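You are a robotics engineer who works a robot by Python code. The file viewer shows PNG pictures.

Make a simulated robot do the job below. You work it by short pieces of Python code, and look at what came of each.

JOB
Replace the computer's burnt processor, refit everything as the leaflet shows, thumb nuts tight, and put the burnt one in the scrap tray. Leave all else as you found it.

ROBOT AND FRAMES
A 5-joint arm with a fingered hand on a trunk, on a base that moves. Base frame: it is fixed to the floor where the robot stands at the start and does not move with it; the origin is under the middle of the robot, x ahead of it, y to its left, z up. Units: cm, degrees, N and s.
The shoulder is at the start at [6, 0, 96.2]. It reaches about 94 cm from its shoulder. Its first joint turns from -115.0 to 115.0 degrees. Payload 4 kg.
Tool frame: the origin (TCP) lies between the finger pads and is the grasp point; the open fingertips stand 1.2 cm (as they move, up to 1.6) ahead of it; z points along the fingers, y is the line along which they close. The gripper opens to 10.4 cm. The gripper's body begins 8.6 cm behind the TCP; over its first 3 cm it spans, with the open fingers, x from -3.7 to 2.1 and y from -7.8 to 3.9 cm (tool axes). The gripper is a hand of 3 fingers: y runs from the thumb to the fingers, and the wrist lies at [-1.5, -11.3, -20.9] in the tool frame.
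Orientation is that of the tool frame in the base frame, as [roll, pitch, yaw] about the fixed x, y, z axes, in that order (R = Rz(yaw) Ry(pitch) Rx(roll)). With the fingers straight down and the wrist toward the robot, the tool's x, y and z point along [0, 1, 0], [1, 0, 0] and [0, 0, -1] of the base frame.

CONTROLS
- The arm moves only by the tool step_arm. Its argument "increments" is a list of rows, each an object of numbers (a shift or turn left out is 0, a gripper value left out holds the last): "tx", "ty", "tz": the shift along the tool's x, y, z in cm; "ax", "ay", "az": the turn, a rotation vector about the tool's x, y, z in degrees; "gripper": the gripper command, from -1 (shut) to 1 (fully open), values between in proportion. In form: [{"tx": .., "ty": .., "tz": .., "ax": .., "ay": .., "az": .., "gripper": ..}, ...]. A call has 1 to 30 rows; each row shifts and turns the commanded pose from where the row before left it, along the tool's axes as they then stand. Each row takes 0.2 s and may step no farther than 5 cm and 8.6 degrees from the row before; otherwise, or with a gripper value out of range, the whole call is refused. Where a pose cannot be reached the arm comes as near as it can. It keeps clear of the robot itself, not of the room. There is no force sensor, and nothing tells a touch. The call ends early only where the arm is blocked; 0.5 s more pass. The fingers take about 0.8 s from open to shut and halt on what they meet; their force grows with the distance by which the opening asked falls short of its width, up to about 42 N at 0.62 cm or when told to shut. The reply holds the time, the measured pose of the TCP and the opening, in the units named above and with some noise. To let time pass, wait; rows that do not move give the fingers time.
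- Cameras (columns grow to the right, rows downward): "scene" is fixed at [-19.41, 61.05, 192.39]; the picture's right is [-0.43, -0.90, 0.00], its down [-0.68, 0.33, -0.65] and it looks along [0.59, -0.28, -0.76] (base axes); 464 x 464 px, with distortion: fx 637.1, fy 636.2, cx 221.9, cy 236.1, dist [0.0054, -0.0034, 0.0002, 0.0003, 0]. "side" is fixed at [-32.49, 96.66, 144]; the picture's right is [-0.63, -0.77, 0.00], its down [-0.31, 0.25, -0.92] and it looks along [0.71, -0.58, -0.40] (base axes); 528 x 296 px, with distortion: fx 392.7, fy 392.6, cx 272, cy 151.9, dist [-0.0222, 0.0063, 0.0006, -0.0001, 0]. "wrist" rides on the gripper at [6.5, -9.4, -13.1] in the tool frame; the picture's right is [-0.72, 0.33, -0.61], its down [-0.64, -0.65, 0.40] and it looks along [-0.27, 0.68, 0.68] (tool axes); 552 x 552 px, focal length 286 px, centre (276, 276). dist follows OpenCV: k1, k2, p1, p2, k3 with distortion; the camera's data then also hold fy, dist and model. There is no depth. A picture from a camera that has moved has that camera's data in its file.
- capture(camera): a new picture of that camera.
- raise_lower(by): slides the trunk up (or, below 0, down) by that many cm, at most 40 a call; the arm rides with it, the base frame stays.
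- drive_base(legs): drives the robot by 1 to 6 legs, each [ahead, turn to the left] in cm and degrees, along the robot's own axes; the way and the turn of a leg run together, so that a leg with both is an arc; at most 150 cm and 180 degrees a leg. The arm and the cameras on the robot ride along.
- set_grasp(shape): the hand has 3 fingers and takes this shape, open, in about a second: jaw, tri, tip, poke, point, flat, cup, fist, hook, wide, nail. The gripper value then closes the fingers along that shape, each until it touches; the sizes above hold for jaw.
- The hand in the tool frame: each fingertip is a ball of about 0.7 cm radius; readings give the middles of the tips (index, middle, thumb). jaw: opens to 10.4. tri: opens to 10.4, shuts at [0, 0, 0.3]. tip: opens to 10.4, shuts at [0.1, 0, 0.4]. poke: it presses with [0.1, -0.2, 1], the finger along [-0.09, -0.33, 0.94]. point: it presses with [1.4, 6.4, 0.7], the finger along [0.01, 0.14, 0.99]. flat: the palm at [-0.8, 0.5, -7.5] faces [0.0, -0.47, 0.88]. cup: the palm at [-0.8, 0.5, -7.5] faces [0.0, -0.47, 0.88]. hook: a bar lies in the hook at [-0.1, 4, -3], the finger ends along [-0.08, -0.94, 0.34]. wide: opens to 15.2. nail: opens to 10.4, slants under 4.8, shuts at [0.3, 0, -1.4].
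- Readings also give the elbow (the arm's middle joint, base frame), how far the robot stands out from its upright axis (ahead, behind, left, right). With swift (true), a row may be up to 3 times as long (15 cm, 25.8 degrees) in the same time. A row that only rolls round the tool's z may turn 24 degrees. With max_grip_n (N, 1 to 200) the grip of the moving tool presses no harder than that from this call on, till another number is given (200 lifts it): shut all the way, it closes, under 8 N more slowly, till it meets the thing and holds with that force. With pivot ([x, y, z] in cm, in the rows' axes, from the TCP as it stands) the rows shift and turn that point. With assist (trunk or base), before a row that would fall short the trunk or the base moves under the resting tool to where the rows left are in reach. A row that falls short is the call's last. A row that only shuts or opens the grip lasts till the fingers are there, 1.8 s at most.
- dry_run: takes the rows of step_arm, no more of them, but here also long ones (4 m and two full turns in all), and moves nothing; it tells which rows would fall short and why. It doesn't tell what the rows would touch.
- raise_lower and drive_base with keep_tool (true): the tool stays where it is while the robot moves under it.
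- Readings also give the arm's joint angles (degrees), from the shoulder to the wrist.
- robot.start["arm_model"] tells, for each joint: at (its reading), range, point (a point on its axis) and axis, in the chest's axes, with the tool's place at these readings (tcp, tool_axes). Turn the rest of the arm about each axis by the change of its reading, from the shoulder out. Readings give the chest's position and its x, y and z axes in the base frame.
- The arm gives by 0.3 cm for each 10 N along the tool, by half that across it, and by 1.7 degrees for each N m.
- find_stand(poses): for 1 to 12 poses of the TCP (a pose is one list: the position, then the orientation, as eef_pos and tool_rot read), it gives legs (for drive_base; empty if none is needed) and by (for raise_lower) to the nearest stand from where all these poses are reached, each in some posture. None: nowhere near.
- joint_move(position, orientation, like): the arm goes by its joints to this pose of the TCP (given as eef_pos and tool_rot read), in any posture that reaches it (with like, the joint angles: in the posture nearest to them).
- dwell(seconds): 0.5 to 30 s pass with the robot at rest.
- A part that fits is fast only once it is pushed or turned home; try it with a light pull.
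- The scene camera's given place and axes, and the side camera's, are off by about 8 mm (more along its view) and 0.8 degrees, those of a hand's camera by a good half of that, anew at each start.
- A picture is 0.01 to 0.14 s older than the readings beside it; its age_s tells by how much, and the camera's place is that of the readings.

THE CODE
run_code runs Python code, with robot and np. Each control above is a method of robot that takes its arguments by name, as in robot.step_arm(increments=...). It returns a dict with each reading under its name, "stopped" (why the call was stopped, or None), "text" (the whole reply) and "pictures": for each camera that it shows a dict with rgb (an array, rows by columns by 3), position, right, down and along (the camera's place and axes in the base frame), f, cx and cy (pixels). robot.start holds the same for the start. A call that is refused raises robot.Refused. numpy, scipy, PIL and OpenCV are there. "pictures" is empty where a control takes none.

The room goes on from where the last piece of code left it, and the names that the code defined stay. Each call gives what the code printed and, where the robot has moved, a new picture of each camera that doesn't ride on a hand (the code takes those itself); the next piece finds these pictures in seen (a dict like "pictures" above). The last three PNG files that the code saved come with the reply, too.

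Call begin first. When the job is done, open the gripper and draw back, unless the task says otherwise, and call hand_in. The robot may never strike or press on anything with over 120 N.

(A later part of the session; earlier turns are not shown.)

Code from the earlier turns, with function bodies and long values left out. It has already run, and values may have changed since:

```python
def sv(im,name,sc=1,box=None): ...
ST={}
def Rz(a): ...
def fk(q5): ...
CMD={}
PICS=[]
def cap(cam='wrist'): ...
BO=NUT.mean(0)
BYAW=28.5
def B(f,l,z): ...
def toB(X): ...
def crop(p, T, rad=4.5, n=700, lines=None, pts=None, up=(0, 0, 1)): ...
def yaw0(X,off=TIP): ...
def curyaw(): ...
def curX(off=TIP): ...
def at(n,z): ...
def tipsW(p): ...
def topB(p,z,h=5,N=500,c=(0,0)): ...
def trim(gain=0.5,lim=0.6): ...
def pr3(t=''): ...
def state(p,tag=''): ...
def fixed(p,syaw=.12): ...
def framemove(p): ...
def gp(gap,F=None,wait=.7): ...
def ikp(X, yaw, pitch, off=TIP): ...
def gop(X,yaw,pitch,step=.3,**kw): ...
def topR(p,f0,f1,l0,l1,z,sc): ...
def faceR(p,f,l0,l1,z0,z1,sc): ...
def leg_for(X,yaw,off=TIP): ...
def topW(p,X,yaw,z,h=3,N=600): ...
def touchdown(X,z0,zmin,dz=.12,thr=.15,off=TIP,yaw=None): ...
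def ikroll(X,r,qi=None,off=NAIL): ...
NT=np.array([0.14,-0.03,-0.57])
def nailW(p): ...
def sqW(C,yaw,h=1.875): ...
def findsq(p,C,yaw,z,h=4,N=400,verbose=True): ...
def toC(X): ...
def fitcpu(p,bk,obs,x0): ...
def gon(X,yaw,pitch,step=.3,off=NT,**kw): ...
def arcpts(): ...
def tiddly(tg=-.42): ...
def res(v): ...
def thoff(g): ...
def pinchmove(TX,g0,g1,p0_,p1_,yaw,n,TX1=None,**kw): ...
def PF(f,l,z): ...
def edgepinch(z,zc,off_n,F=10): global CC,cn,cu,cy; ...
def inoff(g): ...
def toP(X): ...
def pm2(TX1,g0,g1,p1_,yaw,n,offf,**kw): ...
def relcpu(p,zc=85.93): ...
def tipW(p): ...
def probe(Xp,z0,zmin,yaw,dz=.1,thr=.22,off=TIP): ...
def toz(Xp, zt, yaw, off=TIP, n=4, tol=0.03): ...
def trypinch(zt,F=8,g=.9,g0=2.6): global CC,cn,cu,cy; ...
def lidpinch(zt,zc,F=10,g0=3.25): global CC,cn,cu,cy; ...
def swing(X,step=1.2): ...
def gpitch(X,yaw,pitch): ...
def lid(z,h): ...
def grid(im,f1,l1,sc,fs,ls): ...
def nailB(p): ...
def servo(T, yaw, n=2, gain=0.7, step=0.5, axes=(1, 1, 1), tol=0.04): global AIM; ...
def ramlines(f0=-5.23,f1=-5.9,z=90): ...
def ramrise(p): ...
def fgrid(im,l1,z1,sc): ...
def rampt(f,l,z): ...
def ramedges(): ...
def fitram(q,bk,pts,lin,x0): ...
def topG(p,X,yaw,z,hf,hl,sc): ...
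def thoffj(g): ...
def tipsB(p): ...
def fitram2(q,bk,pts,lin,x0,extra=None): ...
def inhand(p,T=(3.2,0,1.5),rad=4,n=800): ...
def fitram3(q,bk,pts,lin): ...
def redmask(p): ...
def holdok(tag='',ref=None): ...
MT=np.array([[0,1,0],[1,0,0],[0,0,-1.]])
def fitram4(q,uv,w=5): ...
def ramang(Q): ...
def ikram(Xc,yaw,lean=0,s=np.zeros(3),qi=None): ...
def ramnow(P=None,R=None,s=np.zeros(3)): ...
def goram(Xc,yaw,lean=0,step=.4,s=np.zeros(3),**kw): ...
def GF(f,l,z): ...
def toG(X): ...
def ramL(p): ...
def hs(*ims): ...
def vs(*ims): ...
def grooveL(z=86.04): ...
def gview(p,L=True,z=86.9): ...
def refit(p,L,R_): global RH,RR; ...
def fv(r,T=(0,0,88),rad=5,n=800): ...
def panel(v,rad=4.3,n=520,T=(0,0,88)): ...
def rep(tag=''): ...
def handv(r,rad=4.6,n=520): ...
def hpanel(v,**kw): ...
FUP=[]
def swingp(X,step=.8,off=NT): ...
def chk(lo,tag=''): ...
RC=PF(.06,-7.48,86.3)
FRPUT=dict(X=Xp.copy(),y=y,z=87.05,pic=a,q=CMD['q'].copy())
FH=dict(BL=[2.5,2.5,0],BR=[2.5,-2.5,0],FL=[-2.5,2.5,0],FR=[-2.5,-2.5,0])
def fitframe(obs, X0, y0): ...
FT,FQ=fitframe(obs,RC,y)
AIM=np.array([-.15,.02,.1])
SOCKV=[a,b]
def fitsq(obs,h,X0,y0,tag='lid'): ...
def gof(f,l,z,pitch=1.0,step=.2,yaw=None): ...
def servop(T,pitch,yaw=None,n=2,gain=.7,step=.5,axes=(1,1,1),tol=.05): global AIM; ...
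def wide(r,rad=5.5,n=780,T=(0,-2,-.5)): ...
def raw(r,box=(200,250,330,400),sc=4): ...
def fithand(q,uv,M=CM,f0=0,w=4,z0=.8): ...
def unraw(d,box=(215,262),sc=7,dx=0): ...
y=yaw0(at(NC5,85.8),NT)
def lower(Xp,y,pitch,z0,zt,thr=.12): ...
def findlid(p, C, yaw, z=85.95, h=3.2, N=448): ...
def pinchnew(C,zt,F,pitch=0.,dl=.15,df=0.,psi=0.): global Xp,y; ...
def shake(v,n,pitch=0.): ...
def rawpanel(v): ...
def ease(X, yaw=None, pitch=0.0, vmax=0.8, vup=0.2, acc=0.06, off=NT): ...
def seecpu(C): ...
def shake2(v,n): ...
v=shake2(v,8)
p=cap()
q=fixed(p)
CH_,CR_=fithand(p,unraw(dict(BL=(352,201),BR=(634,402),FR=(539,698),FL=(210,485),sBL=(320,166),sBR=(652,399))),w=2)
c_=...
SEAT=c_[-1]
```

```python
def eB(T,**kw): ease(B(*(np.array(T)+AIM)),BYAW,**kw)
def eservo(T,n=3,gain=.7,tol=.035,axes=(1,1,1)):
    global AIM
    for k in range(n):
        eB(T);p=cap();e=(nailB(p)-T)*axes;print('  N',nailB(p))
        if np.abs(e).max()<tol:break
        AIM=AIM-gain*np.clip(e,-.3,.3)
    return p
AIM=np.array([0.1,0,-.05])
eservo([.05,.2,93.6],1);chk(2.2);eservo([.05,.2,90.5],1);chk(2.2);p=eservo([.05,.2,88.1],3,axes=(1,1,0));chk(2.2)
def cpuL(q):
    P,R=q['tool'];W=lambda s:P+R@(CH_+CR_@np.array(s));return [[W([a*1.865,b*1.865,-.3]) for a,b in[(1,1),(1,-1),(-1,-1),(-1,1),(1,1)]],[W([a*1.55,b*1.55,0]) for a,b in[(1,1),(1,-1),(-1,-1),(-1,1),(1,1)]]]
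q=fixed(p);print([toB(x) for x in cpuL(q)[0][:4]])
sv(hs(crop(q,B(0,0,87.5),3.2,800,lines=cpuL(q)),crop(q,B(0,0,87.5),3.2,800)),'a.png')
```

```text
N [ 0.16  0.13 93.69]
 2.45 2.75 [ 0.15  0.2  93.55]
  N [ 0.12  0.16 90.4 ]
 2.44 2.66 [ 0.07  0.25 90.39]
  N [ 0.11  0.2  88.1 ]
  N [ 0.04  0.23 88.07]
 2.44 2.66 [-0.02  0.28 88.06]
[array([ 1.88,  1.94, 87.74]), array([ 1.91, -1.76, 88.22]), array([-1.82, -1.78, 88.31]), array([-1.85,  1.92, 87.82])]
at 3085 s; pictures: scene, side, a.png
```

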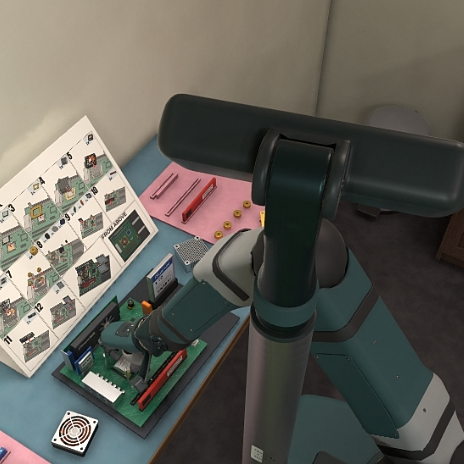

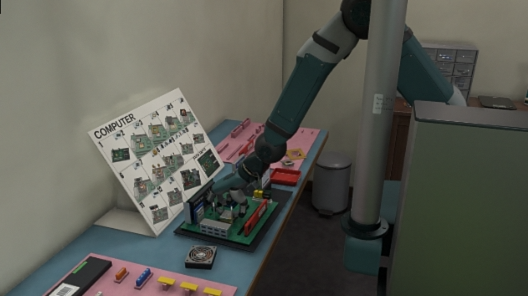

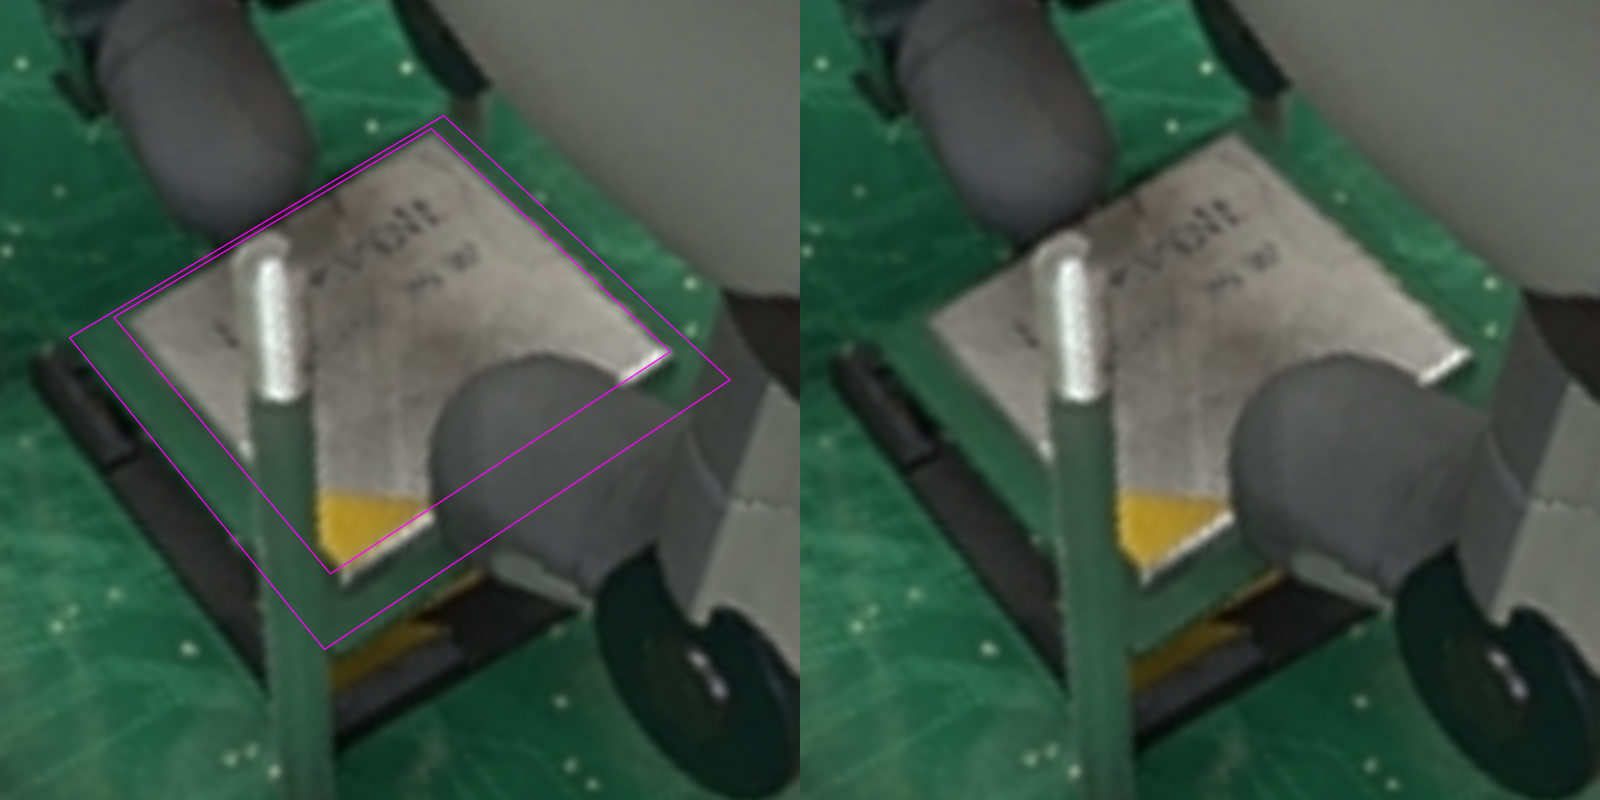

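```python
v=[]
for z in(87.75,87.55,87.4,87.27,87.15):
    eB([.05,.19,z]);p=rep(z);v.append(p)
    if ST['finger_gap']<2.2 or p['tool'][0][2]-CMD['p'][2]>.3:break
sv(vs(panel(v,3.0,T=(0,0,87.5)),hs(topB(fixed(SEAT),87.55,3,780),topB(fixed(v[-1]),87.55,3,780))),'a.png')
```

```text
87.75 gap 2.44 N [-0.    0.28 87.66] err [-0.16  0.02  0.1 ] tool [ 0.22  2.02 -1.32] [ 0.21 -2.04 -1.41] -5.91
87.55 gap 2.44 N [-0.05  0.22 87.55] err [-0.2  -0.1   0.17] tool [ 0.22  2.02 -1.32] [ 0.23 -2.15 -1.53] -5.91
87.4 gap 2.45 N [ 0.02  0.21 87.4 ] err [-0.2  -0.15  0.21] tool [ 0.22  2.02 -1.32] [ 0.23 -2.15 -1.53] -5.91
87.27 gap 2.45 N [-0.01  0.19 87.38] err [-0.14 -0.15  0.31] tool [ 0.22  2.02 -1.32] [ 0.23 -2.15 -1.53] -5.91
at 3087 s; pictures: scene, side, a.png
```

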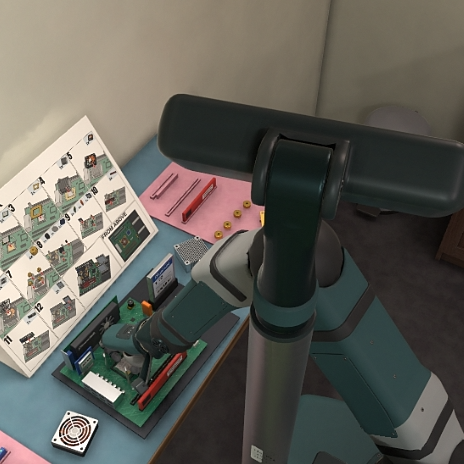

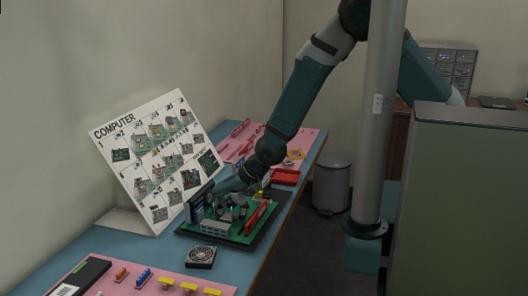

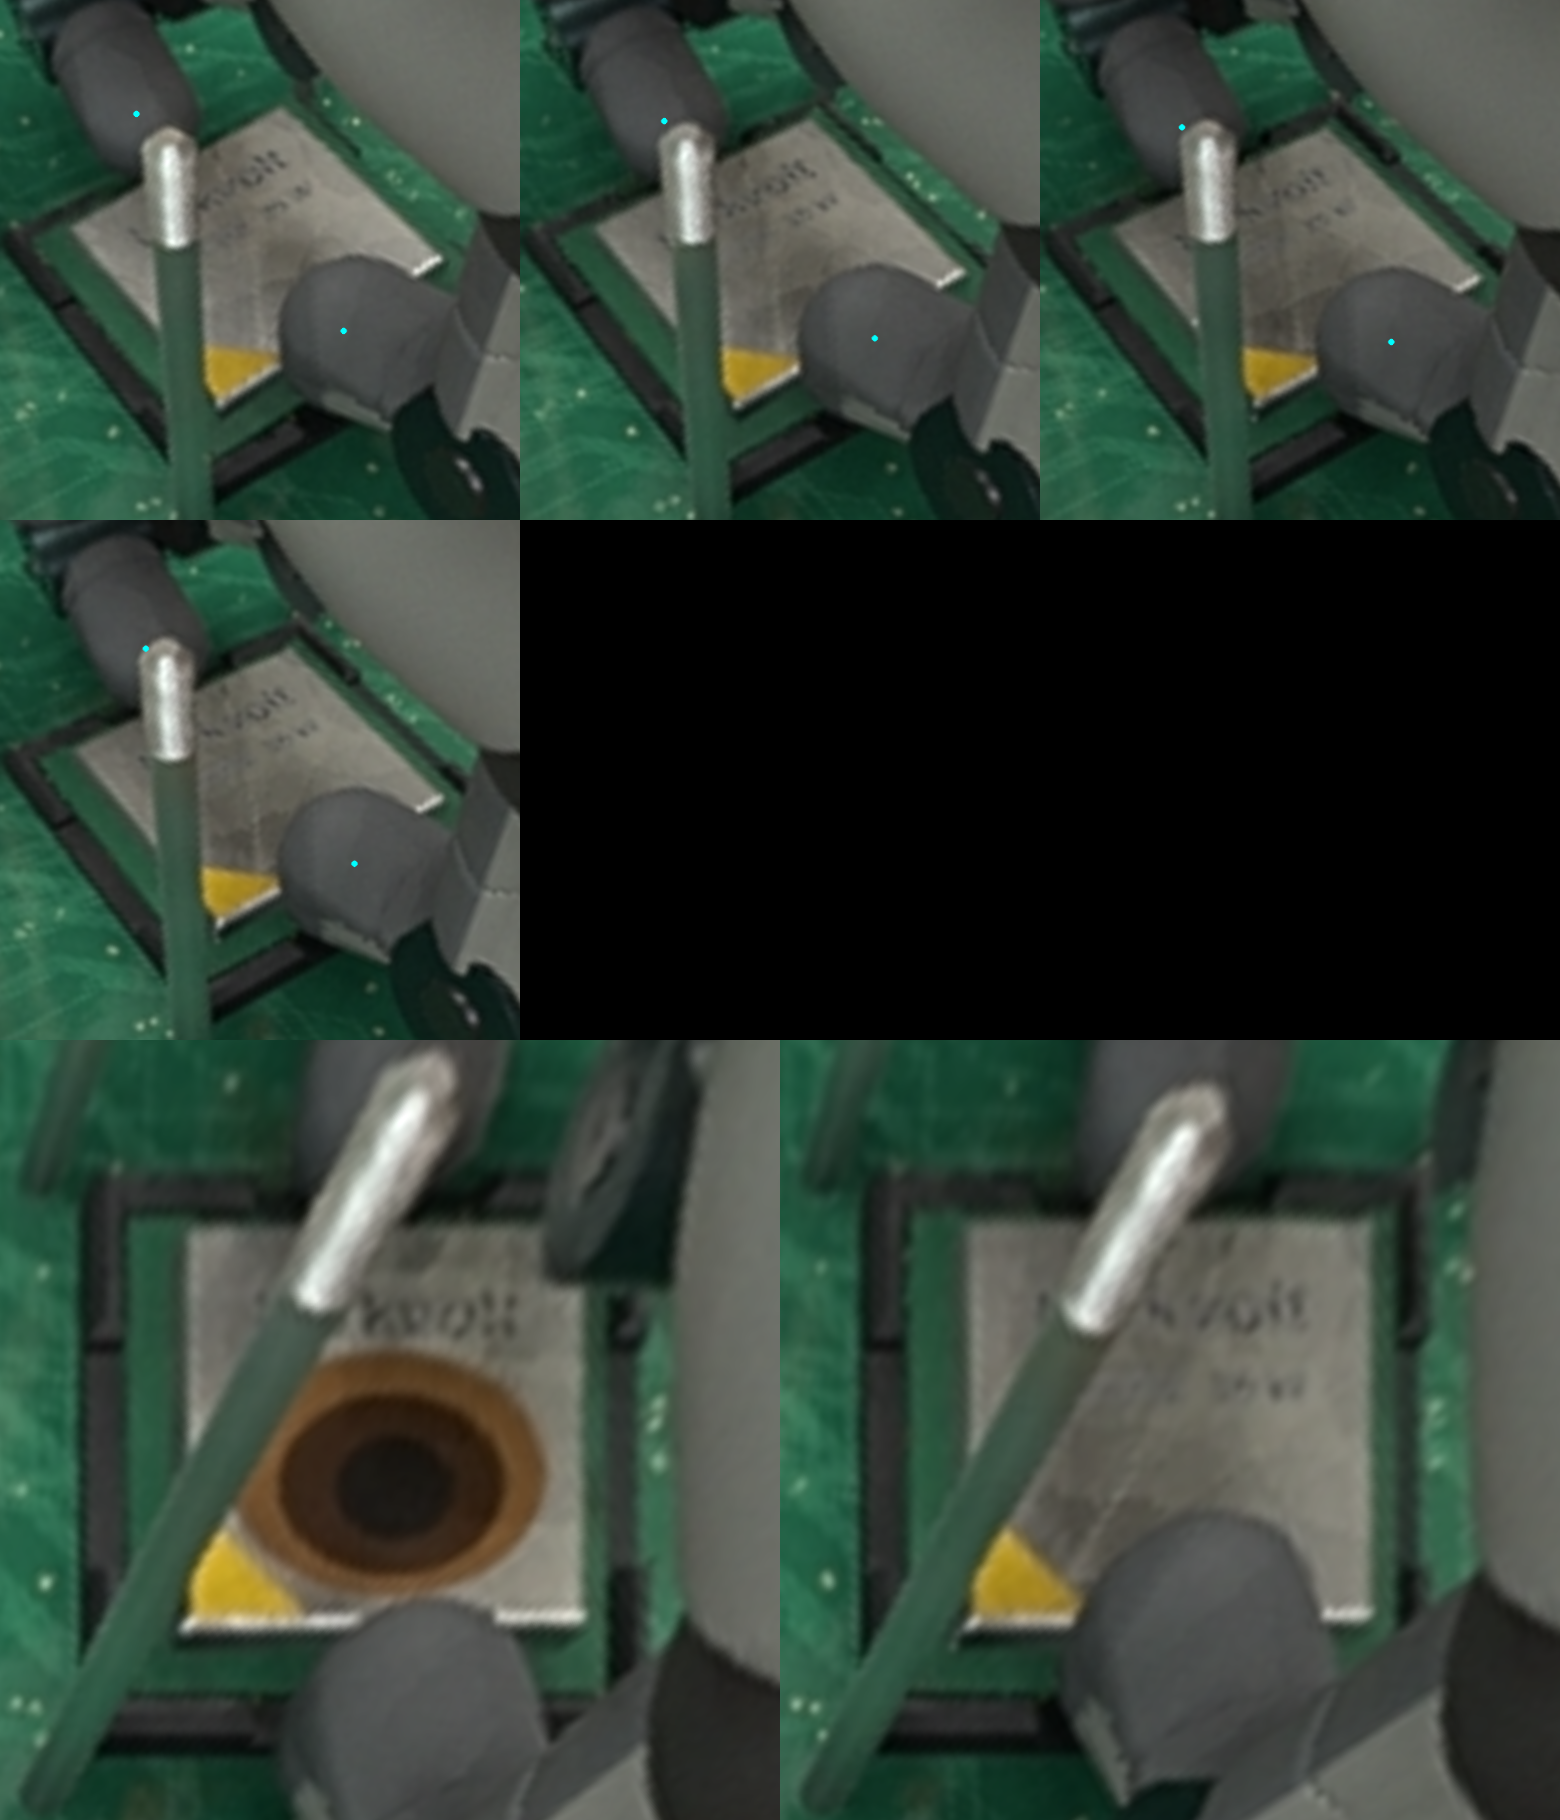

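```python
eB([.05,.19,87.38]);gp(3.3,8,.6);pr3();eB([.05,.19,88.2]);a=cap()
gp(1.8,8,.5)
for z in np.arange(87.7,87.0,-.11):
    eB([-.05,.17,z]);ps=[cap() for _ in range(2)]
    zm=np.mean([nailW(r)[2] for r in ps]);N=np.mean([nailB(r) for r in ps],0);e=zm-curX(NT)[2];print(round(z,2),round(zm,2),N,round(e,2))
    if e>.33:break
eB([-.05,.17,88.3]);gp(3.25,8,.5);gof(-.2,.15,90.5,0,step=.6);b=cap();gof(-.2,.15,94.5,0,step=1);c=cap();NEWV=[c,b]
sv(vs(hs(*[topB(fixed(r),87.55,3,700) for r in SOCKV]),hs(*[topB(fixed(r),87.55,3,700) for r in NEWV])),'a.png')
```

```text
3.38 3.55 [[0.25, 2.43, -1.44], [-0.9, -0.41, -4.63], [0.2, -2.52, -1.48]] 3089.9
87.7 87.75 [-0.1   0.17 87.68] 0.09
87.59 87.6 [-0.08  0.2  87.59] 0.05
87.48 87.55 [-0.05  0.2  87.47] 0.11
87.37 87.5 [-0.04  0.2  87.38] 0.17
87.26 87.45 [-0.04  0.2  87.35] 0.23
87.15 87.45 [-0.05  0.2  87.32] 0.34
at 3103 s; pictures: scene, side, a.png
```

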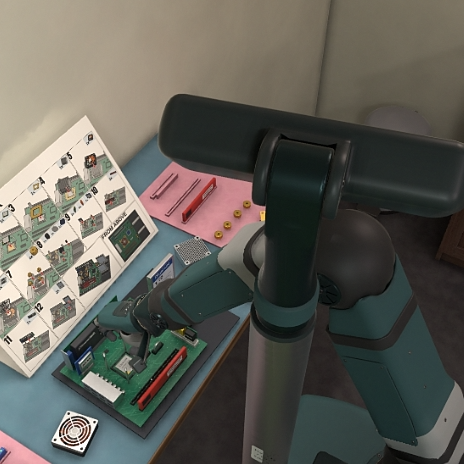

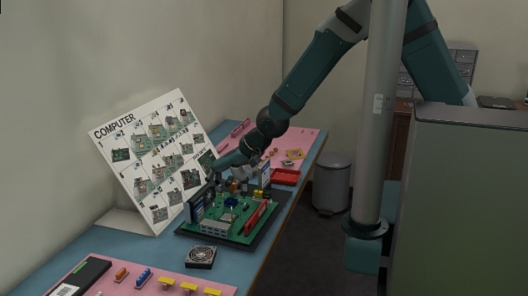

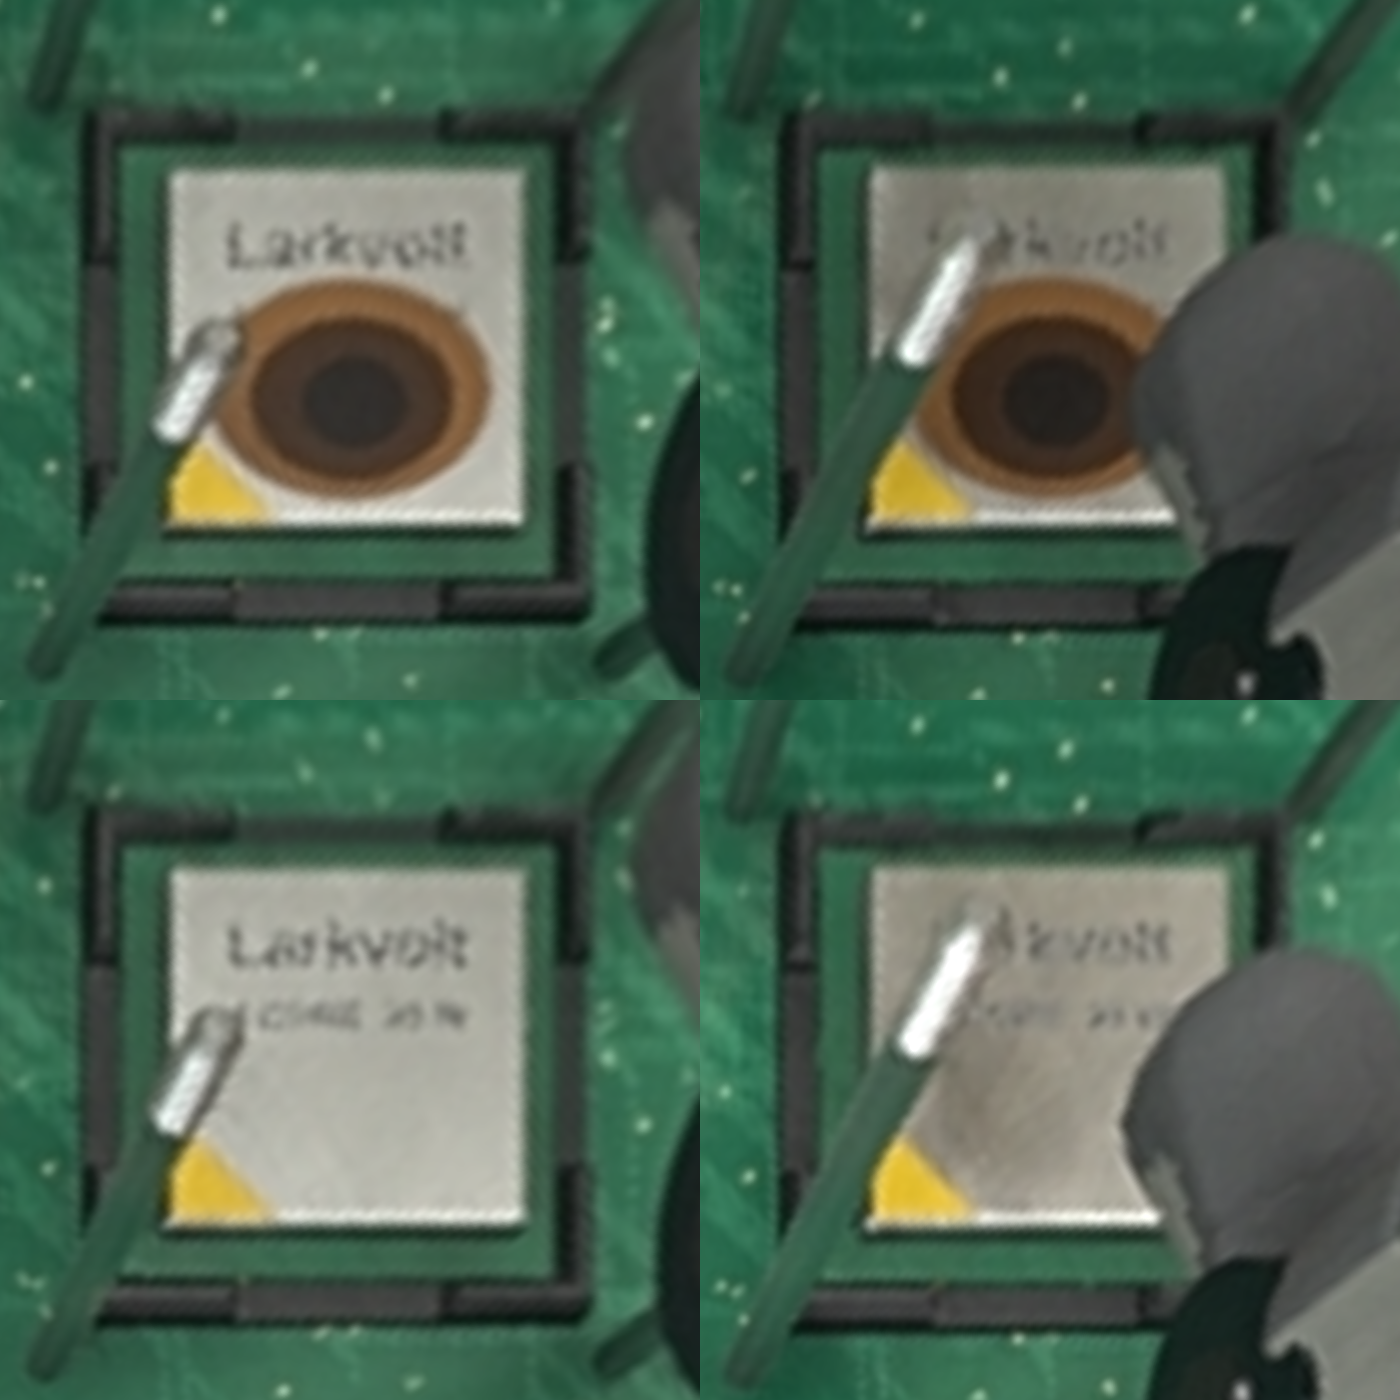

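```python
swingp(B(-1,0,99.5),1.5);swingp(B(-2,-22,99.5),2);gp(6.0,8,.5)
y=-20.54;X=at(FT+Rz(y)@[1.5,-5,0],93);swingp(at(X,97),2);swingp(X,1.2);trim(.7,1.2);a=cap()
X=at(FT+Rz(y)@[-1,-2.5,0],92);swingp(X,1);b=cap()
def frameL(T,Q): return [[T+Q@[a*3.05,b*3.05,0] for a,b in[(1,1),(1,-1),(-1,-1),(-1,1),(1,1)]]]
ims=[];BK=[]
for r in(a,b):
    ims.append(crop(r,FT,5,800,lines=frameL(FT,FQ),pts=[FT+FQ@h for h in FH.values()]));BK.append(crop.back)
sv(hs(*ims),'a.png')
q=ikp(FT+[0,0,.4],-20.5,14,NT);P,R=fk(q);print(q,ramang(R@MT),yaw0(FT,NT))
```

```text
[-40.54  48.41  99.49 -19.1    6.11] [-14.     4.74 -19.32] -15.220270344386702
at 3115 s; pictures: scene, side, a.png
```

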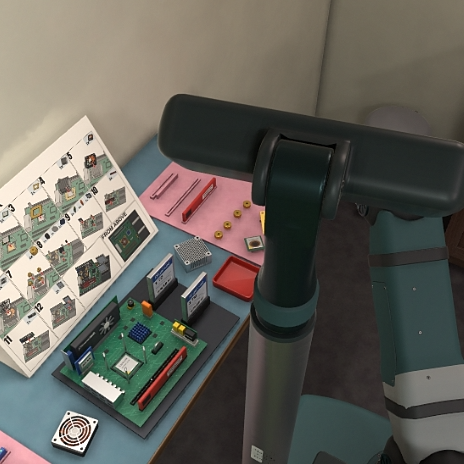

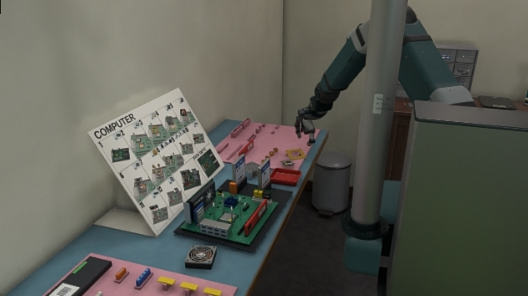

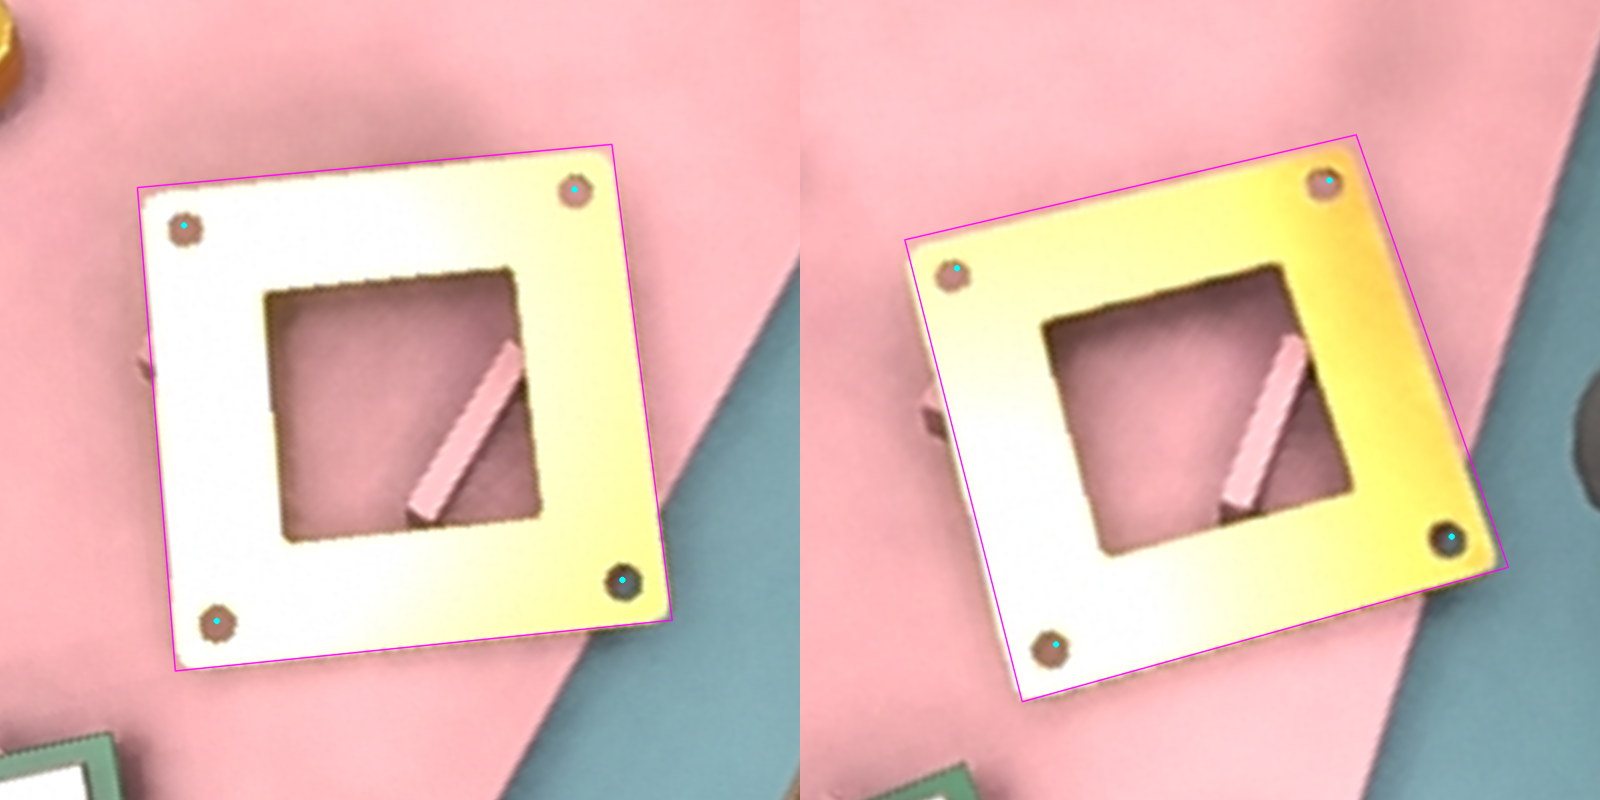

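```python
FT=FT+[-.03,.02,-.1];FY=-20.5;FP=14.
def toF(X): return FQ.T@(X-FT)
def goF(f,l,z,step=.3,pitch=None): gon(FT+FQ@[f,l,z],FY,FP if pitch is None else pitch,step=step)
def repF(tag=''):
    p=cap();print(tag,'gap',ST['finger_gap'],'N',toF(nailW(p)),'err',(p['tool'][0]-CMD['p'])@FQ,'idx',toF(tipsW(p)[0]),'th',toF(tipsW(p)[2]),p['tips'][1,2]);return p
goF(0,.25,4,1);trim(.6);goF(0,.25,2.2,.5);trim(.6);a=repF()
goF(0,.25,1.3,.3);b=repF()
def fview(r,n=780,L=True):
    im=crop(r,FT,4.8,n,lines=frameL(FT,FQ) if L else None,pts=([FT+FQ@h for h in FH.values()] if L else [])+tipsW(r)[::2]);return im
sv(hs(fview(a),fview(b)),'a.png')
```

```text
gap 5.99 N [0.03 0.31 2.18] err [ 0.01  0.02 -0.01] idx [3.71 0.22 2.19] th [-3.79  0.1   2.16] -4.63
 gap 5.99 N [-0.02  0.14  1.35] err [-0.03 -0.11  0.05] idx [3.66 0.06 1.35] th [-3.84 -0.06  1.34] -4.63
at 3119 s; pictures: scene, side, a.png
```

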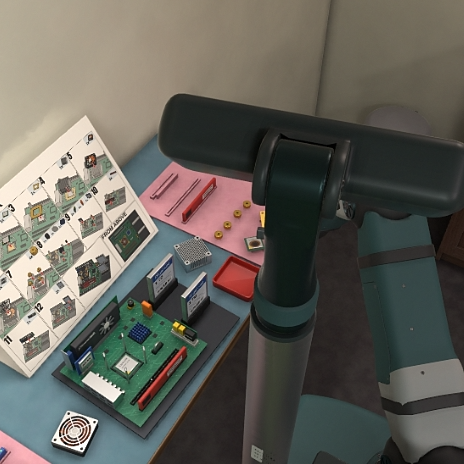

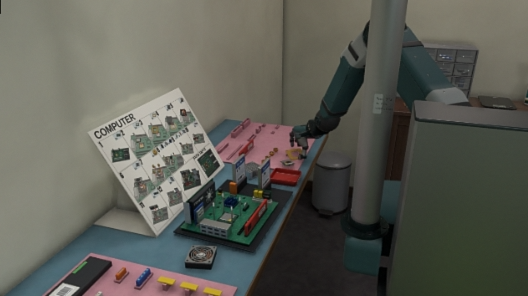

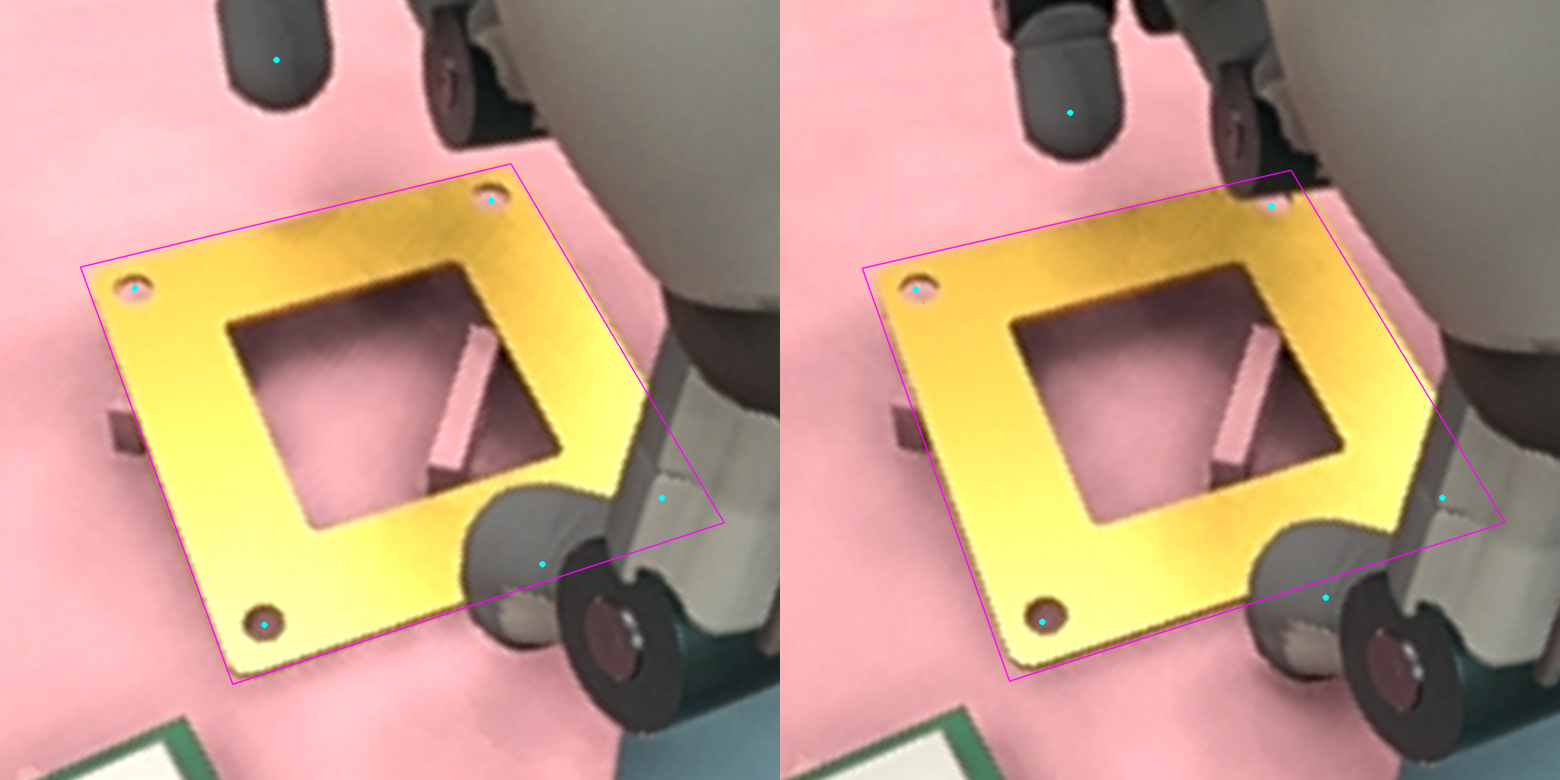

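```python
goF(.05,.28,.9,.15);v=[repF('.9')]
goF(.05,.28,.65,.12);v.append(repF('.65'))
goF(.03,.28,.42,.12);v.append(repF('.42'))
sv(hs(*[fview(r,520) for r in v]),'a.png')
```

```text
.9 gap 5.97 N [-0.02  0.32  0.98] err [-0.07  0.04  0.08] idx [3.66 0.23 0.96] th [-3.84  0.11  0.97] -4.63
.65 gap 5.96 N [-0.01  0.33  0.97] err [-0.06  0.05  0.32] idx [3.68 0.24 0.95] th [-3.83  0.12  0.96] -4.63
.42 gap 5.96 N [0.09 0.36 0.92] err [0.05 0.08 0.5 ] idx [3.77 0.28 0.91] th [-3.73  0.15  0.92] -4.63
at 3122 s; pictures: scene, side, a.png
```

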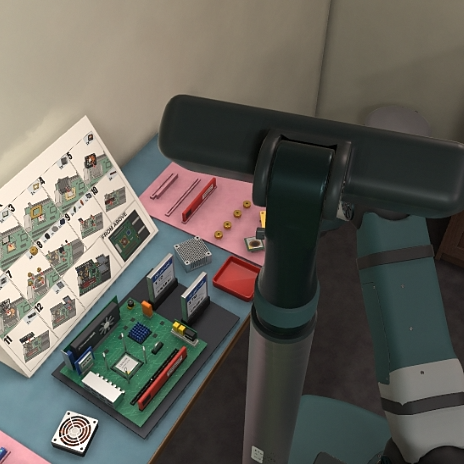

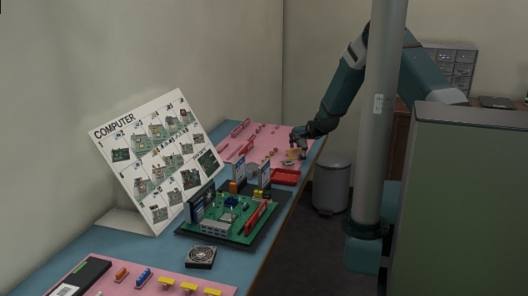

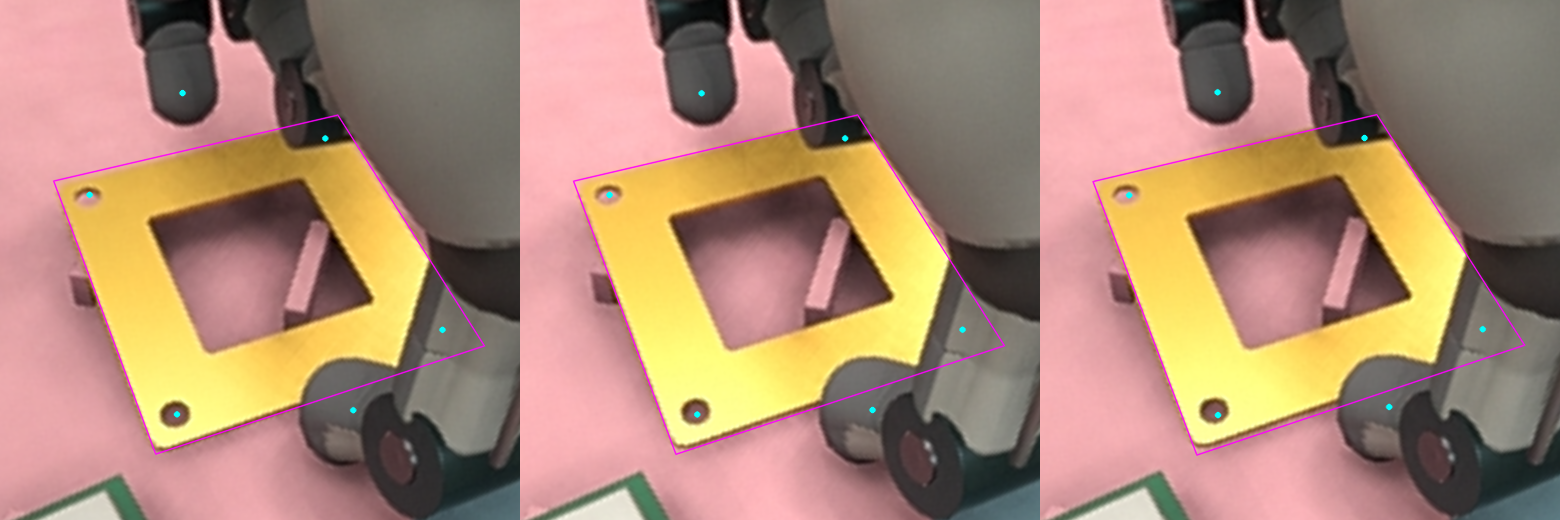

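```python
goF(.03,.25,.35,.12,pitch=12);v=[repF('p12')]
gp(5.5,10,.5);v.append(repF('5.5'))
if ST['finger_gap']<5.6: gp(5.15,10,.5)
else: gp(4.4,10,.5)
v.append(repF('2nd'))
sv(hs(*[fview(r,520,False) for r in v]),'a.png')
```

```text
p12 gap 5.97 N [0.17 0.3  0.8 ] err [0.14 0.05 0.45] idx [3.85 0.22 0.65] th [-3.65  0.1   0.94] -4.63
5.5 gap 5.53 N [0.   0.25 0.38] err [-0.03  0.01  0.03] idx [3.55 0.1  0.57] th [-3.57  0.02  0.88] -4.63
2nd gap 5.11 N [0.06 0.24 0.39] err [ 0.02 -0.01  0.04] idx [3.42 0.09 0.8 ] th [-3.24  0.02  1.06] -4.7
at 3126 s; pictures: scene, side, a.png
```

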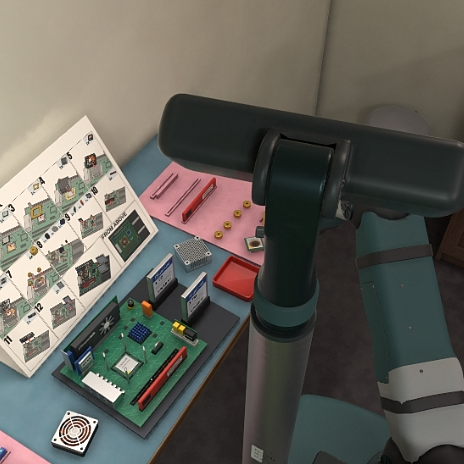

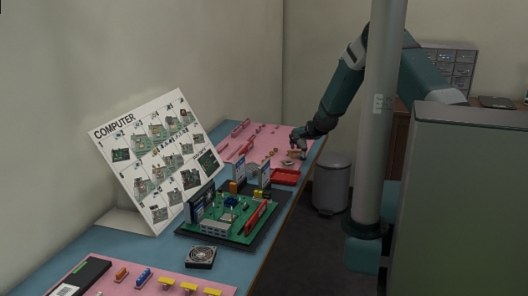

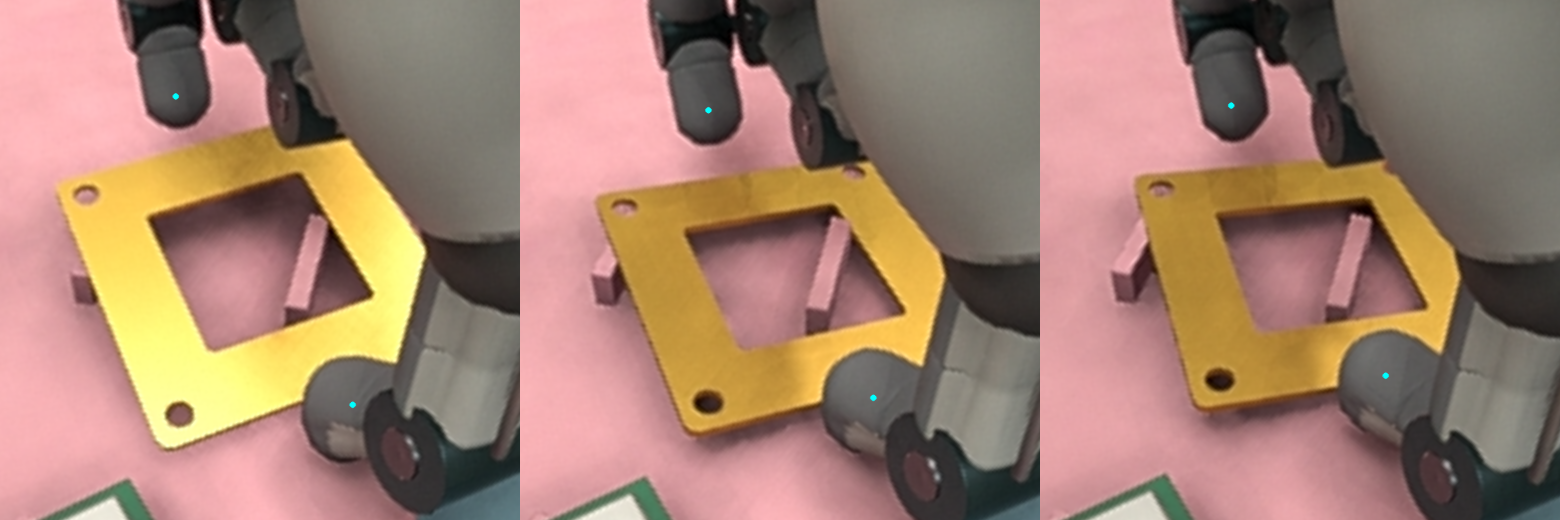

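```python
goF(.03,.25,.7,.12,pitch=12);gp(6.0,8,.5);v=[cap()];goF(-.1,.25,2.5,.4,pitch=12);v.append(cap());goF(0,0,5,1,pitch=0)
y=-20.54;X=at(FT+Rz(y)@[1.5,-5,0],93);gon(X,yaw0(X,NT),0,step=1.2);a=cap()
X=at(FT+Rz(y)@[-2,-2.5,0],92);swingp(X,1);b=cap()
X=at(FT+Rz(y)@[6,-4,0],92.5);swingp(X,1.2);c=cap()
ims=[];BK=[]
for r in(a,b,c):
    ims.append(crop(r,FT,5,530));BK.append(crop.back)
sv(vs(hs(*ims),hs(*[fview(r,530,False) for r in v],ims[0]*0)),'a.png')
```

```text
at 3136 s; pictures: scene, side, a.png
```

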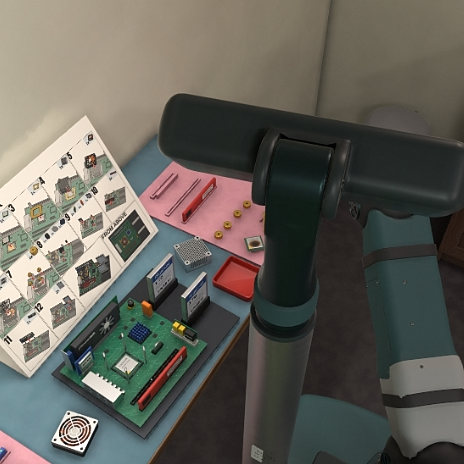

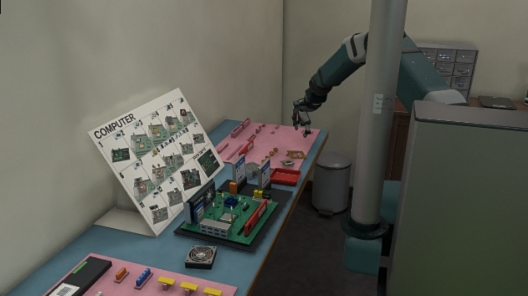

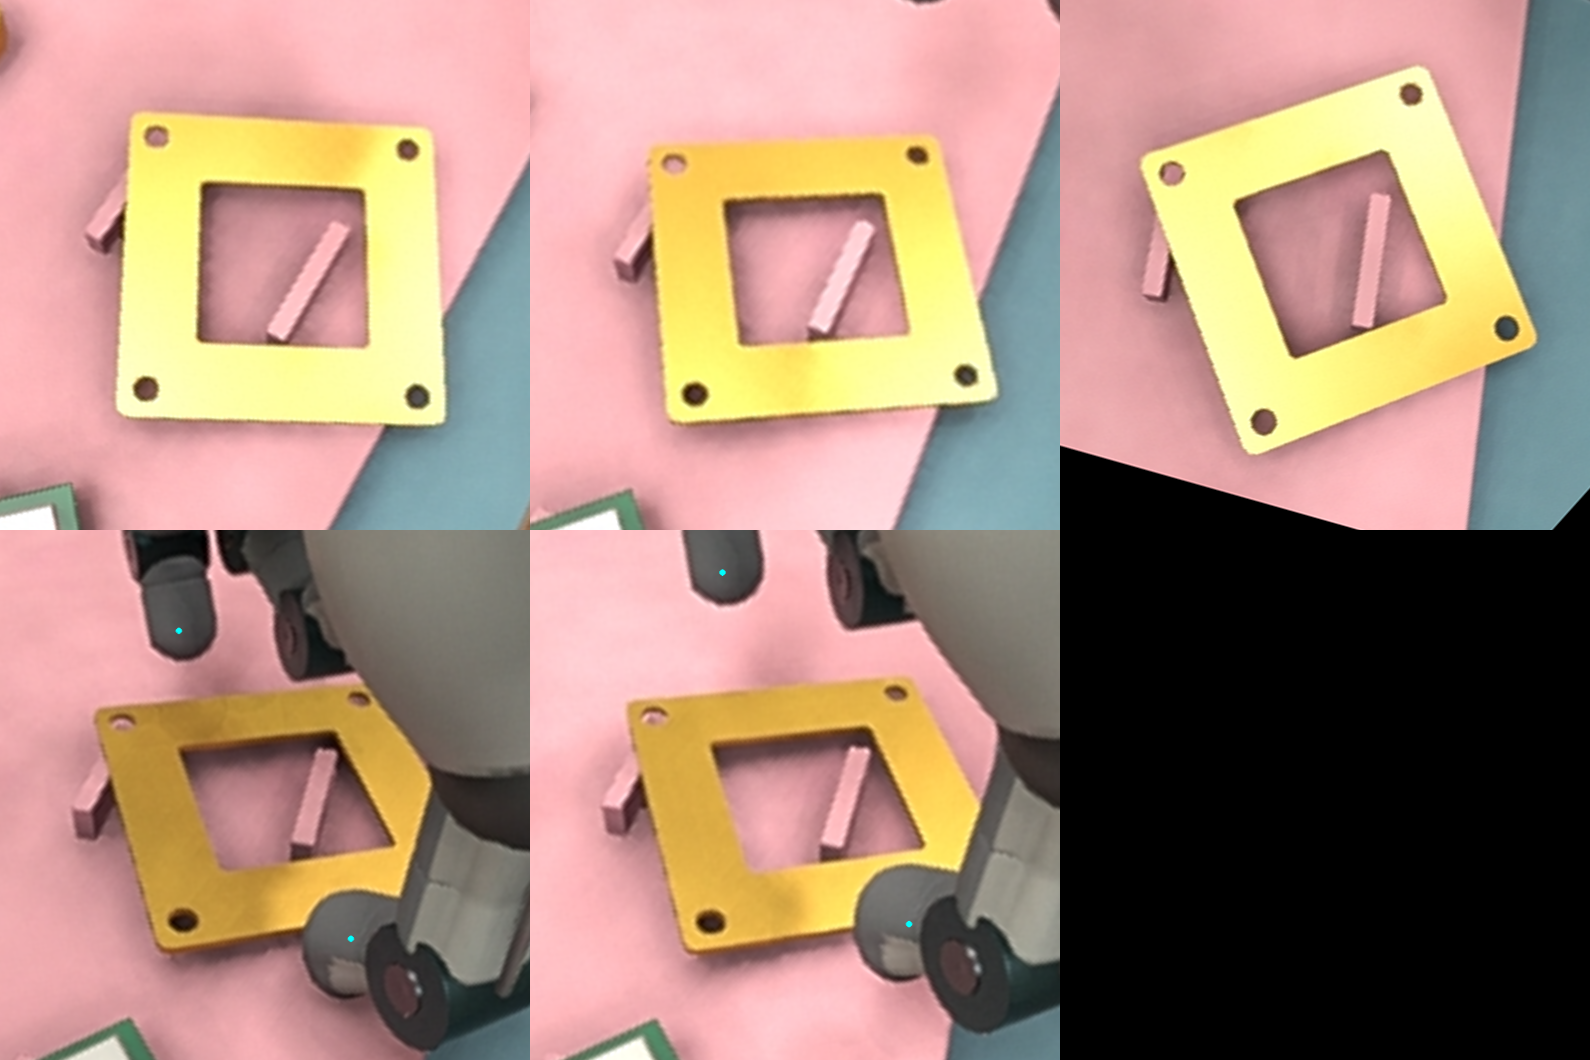

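```python
D=[dict(BL=(156,136),BR=(408,149),FL=(146,388),FR=(417,396)),dict(BL=(674,163),BR=(917,154),FL=(694,393),FR=(966,374)),dict(BL=(1171,173),BR=(1410,93),FL=(1263,421),FR=(1506,327))]
obs=[(k,BK[i](u[0]-530*i,u[1])) for i,d in enumerate(D) for k,u in d.items()]
FT,FQ=fitframe(obs,RC,-25)
for s in([3.05,0,0],[-3.05,0,0],[0,3.05,0],[0,-3.05,0],[3,3,0],[-3,-3,0],[3,-3,0],[-3,3,0]): print(s,FT+FQ@s,toP(FT+FQ@s)-[.06,-7.48,0])
for a_ in(2.23,1.83,-1.75,-2.15):
    print([toF(PF(.06+a_,-7.48+b_,86.2)) for b_ in(1.3,-1.3)])
print(yaw0(FT,NT))
```

```text
frame [60.56  8.29 86.16] back-up/left-up/yaw [  4.47   5.65 -27.05] rms 0.42
[3.05, 0, 0] [63.26  6.89 86.4 ] [ 0.21 -2.67  0.9 ]
[-3.05, 0, 0] [57.86  9.7  85.93] [-2.79  2.62  0.43]
[0, 3.05, 0] [61.94 11.   86.46] [1.34 1.49 0.96]
[0, -3.05, 0] [59.18  5.59 85.86] [-3.92 -1.54  0.36]
[3, 3, 0] [64.57  9.57 86.69] [ 2.77 -1.14  1.19]
[-3, -3, 0] [56.55  7.01 85.64] [-5.35  1.08  0.14]
[3, -3, 0] [61.86  4.25 86.1 ] [-2.4  -4.12  0.6 ]
[-3, 3, 0] [59.27 12.33 86.23] [-0.18  4.07  0.73]
[array([ 0.58,  3.7 , -0.38]), array([ 2.83,  2.41, -0.42])]
[array([ 0.38,  3.35, -0.33]), array([ 2.64,  2.06, -0.38])]
[array([-1.38,  0.27,  0.12]), array([ 0.88, -1.02,  0.07])]
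[array([-1.57, -0.08,  0.17]), array([ 0.68, -1.37,  0.12])]
-15.570419824206047
at 3136 s; pictures: none, as the robot has not moved
```

```python
FM=dict(FH);FM.update(iBL=[1.625,1.625,0],iBR=[1.625,-1.625,0],iFL=[-1.625,1.625,0],iFR=[-1.625,-1.625,0])
g1=fithand(FUP[-1],unraw(dict(BL=(349,174),FL=(195,428),iBL=(371,252),iBR=(519,381),iFL=(281,414),iFR=(456,549)),(170,230),4),FM,w=.5)
g2=fithand(FRPUT['pic'],unraw(dict(BL=(1068,178),FL=(913,444),iBL=(1088,257),iBR=(1241,384),iFL=(1002,427),iFR=(1176,559)),(170,230),4,720),FM,w=.5)
for (t,Q),r in[(g1,FUP[-1]),(g2,FRPUT['pic'])]:
    print('tips in frame axes',[Q.T@(x-t) for x in r['tips'][::2]],'N',Q.T@(NT-t))
```

```text
fwd,left,up [-0.03 -0.08  0.2 ] back-up/left-up/yaw [-0.71 -1.4  -1.38] rms 0.49
fwd,left,up [-0.18 -0.11  0.26] back-up/left-up/yaw [ 0.55 -0.86 -0.09] rms 0.48
tips in frame axes [array([3.23, 0.19, 0.62]), array([-3.07,  0.14,  0.73])] N [-0.01  0.21  0.38]
tips in frame axes [array([3.28, 0.1 , 0.62]), array([-2.98,  0.11,  0.74])] N [0.15 0.24 0.32]
at 3136 s; pictures: none, as the robot has not moved
```

```python
FT=FT+[0,0,-.06];FY=-27.0;FP=4.8
gp(6.0,10,.5)
X=FT+FQ@[-.1,.22,4];gon(X,FY,FP,step=1);trim(.6);goF(-.1,.22,2,.5);trim(.6);goF(-.1,.22,1.15,.3);a=repF()
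goF(-.1,.22,.75,.15);b=repF()
im=fview(b);bk=crop.back;sv(hs(fview(a),im),'a.png')
```

```text
gap 6.04 N [-0.04  0.16  1.22] err [ 0.06 -0.06  0.07] idx [3.64 0.13 1.1 ] th [-3.86 -0.04  1.04] -4.7
 gap 6.04 N [-0.01  0.25  0.97] err [0.1  0.03 0.22] idx [3.68 0.23 0.85] th [-3.82  0.06  0.8 ] -4.7
at 3142 s; pictures: scene, side, a.png
```

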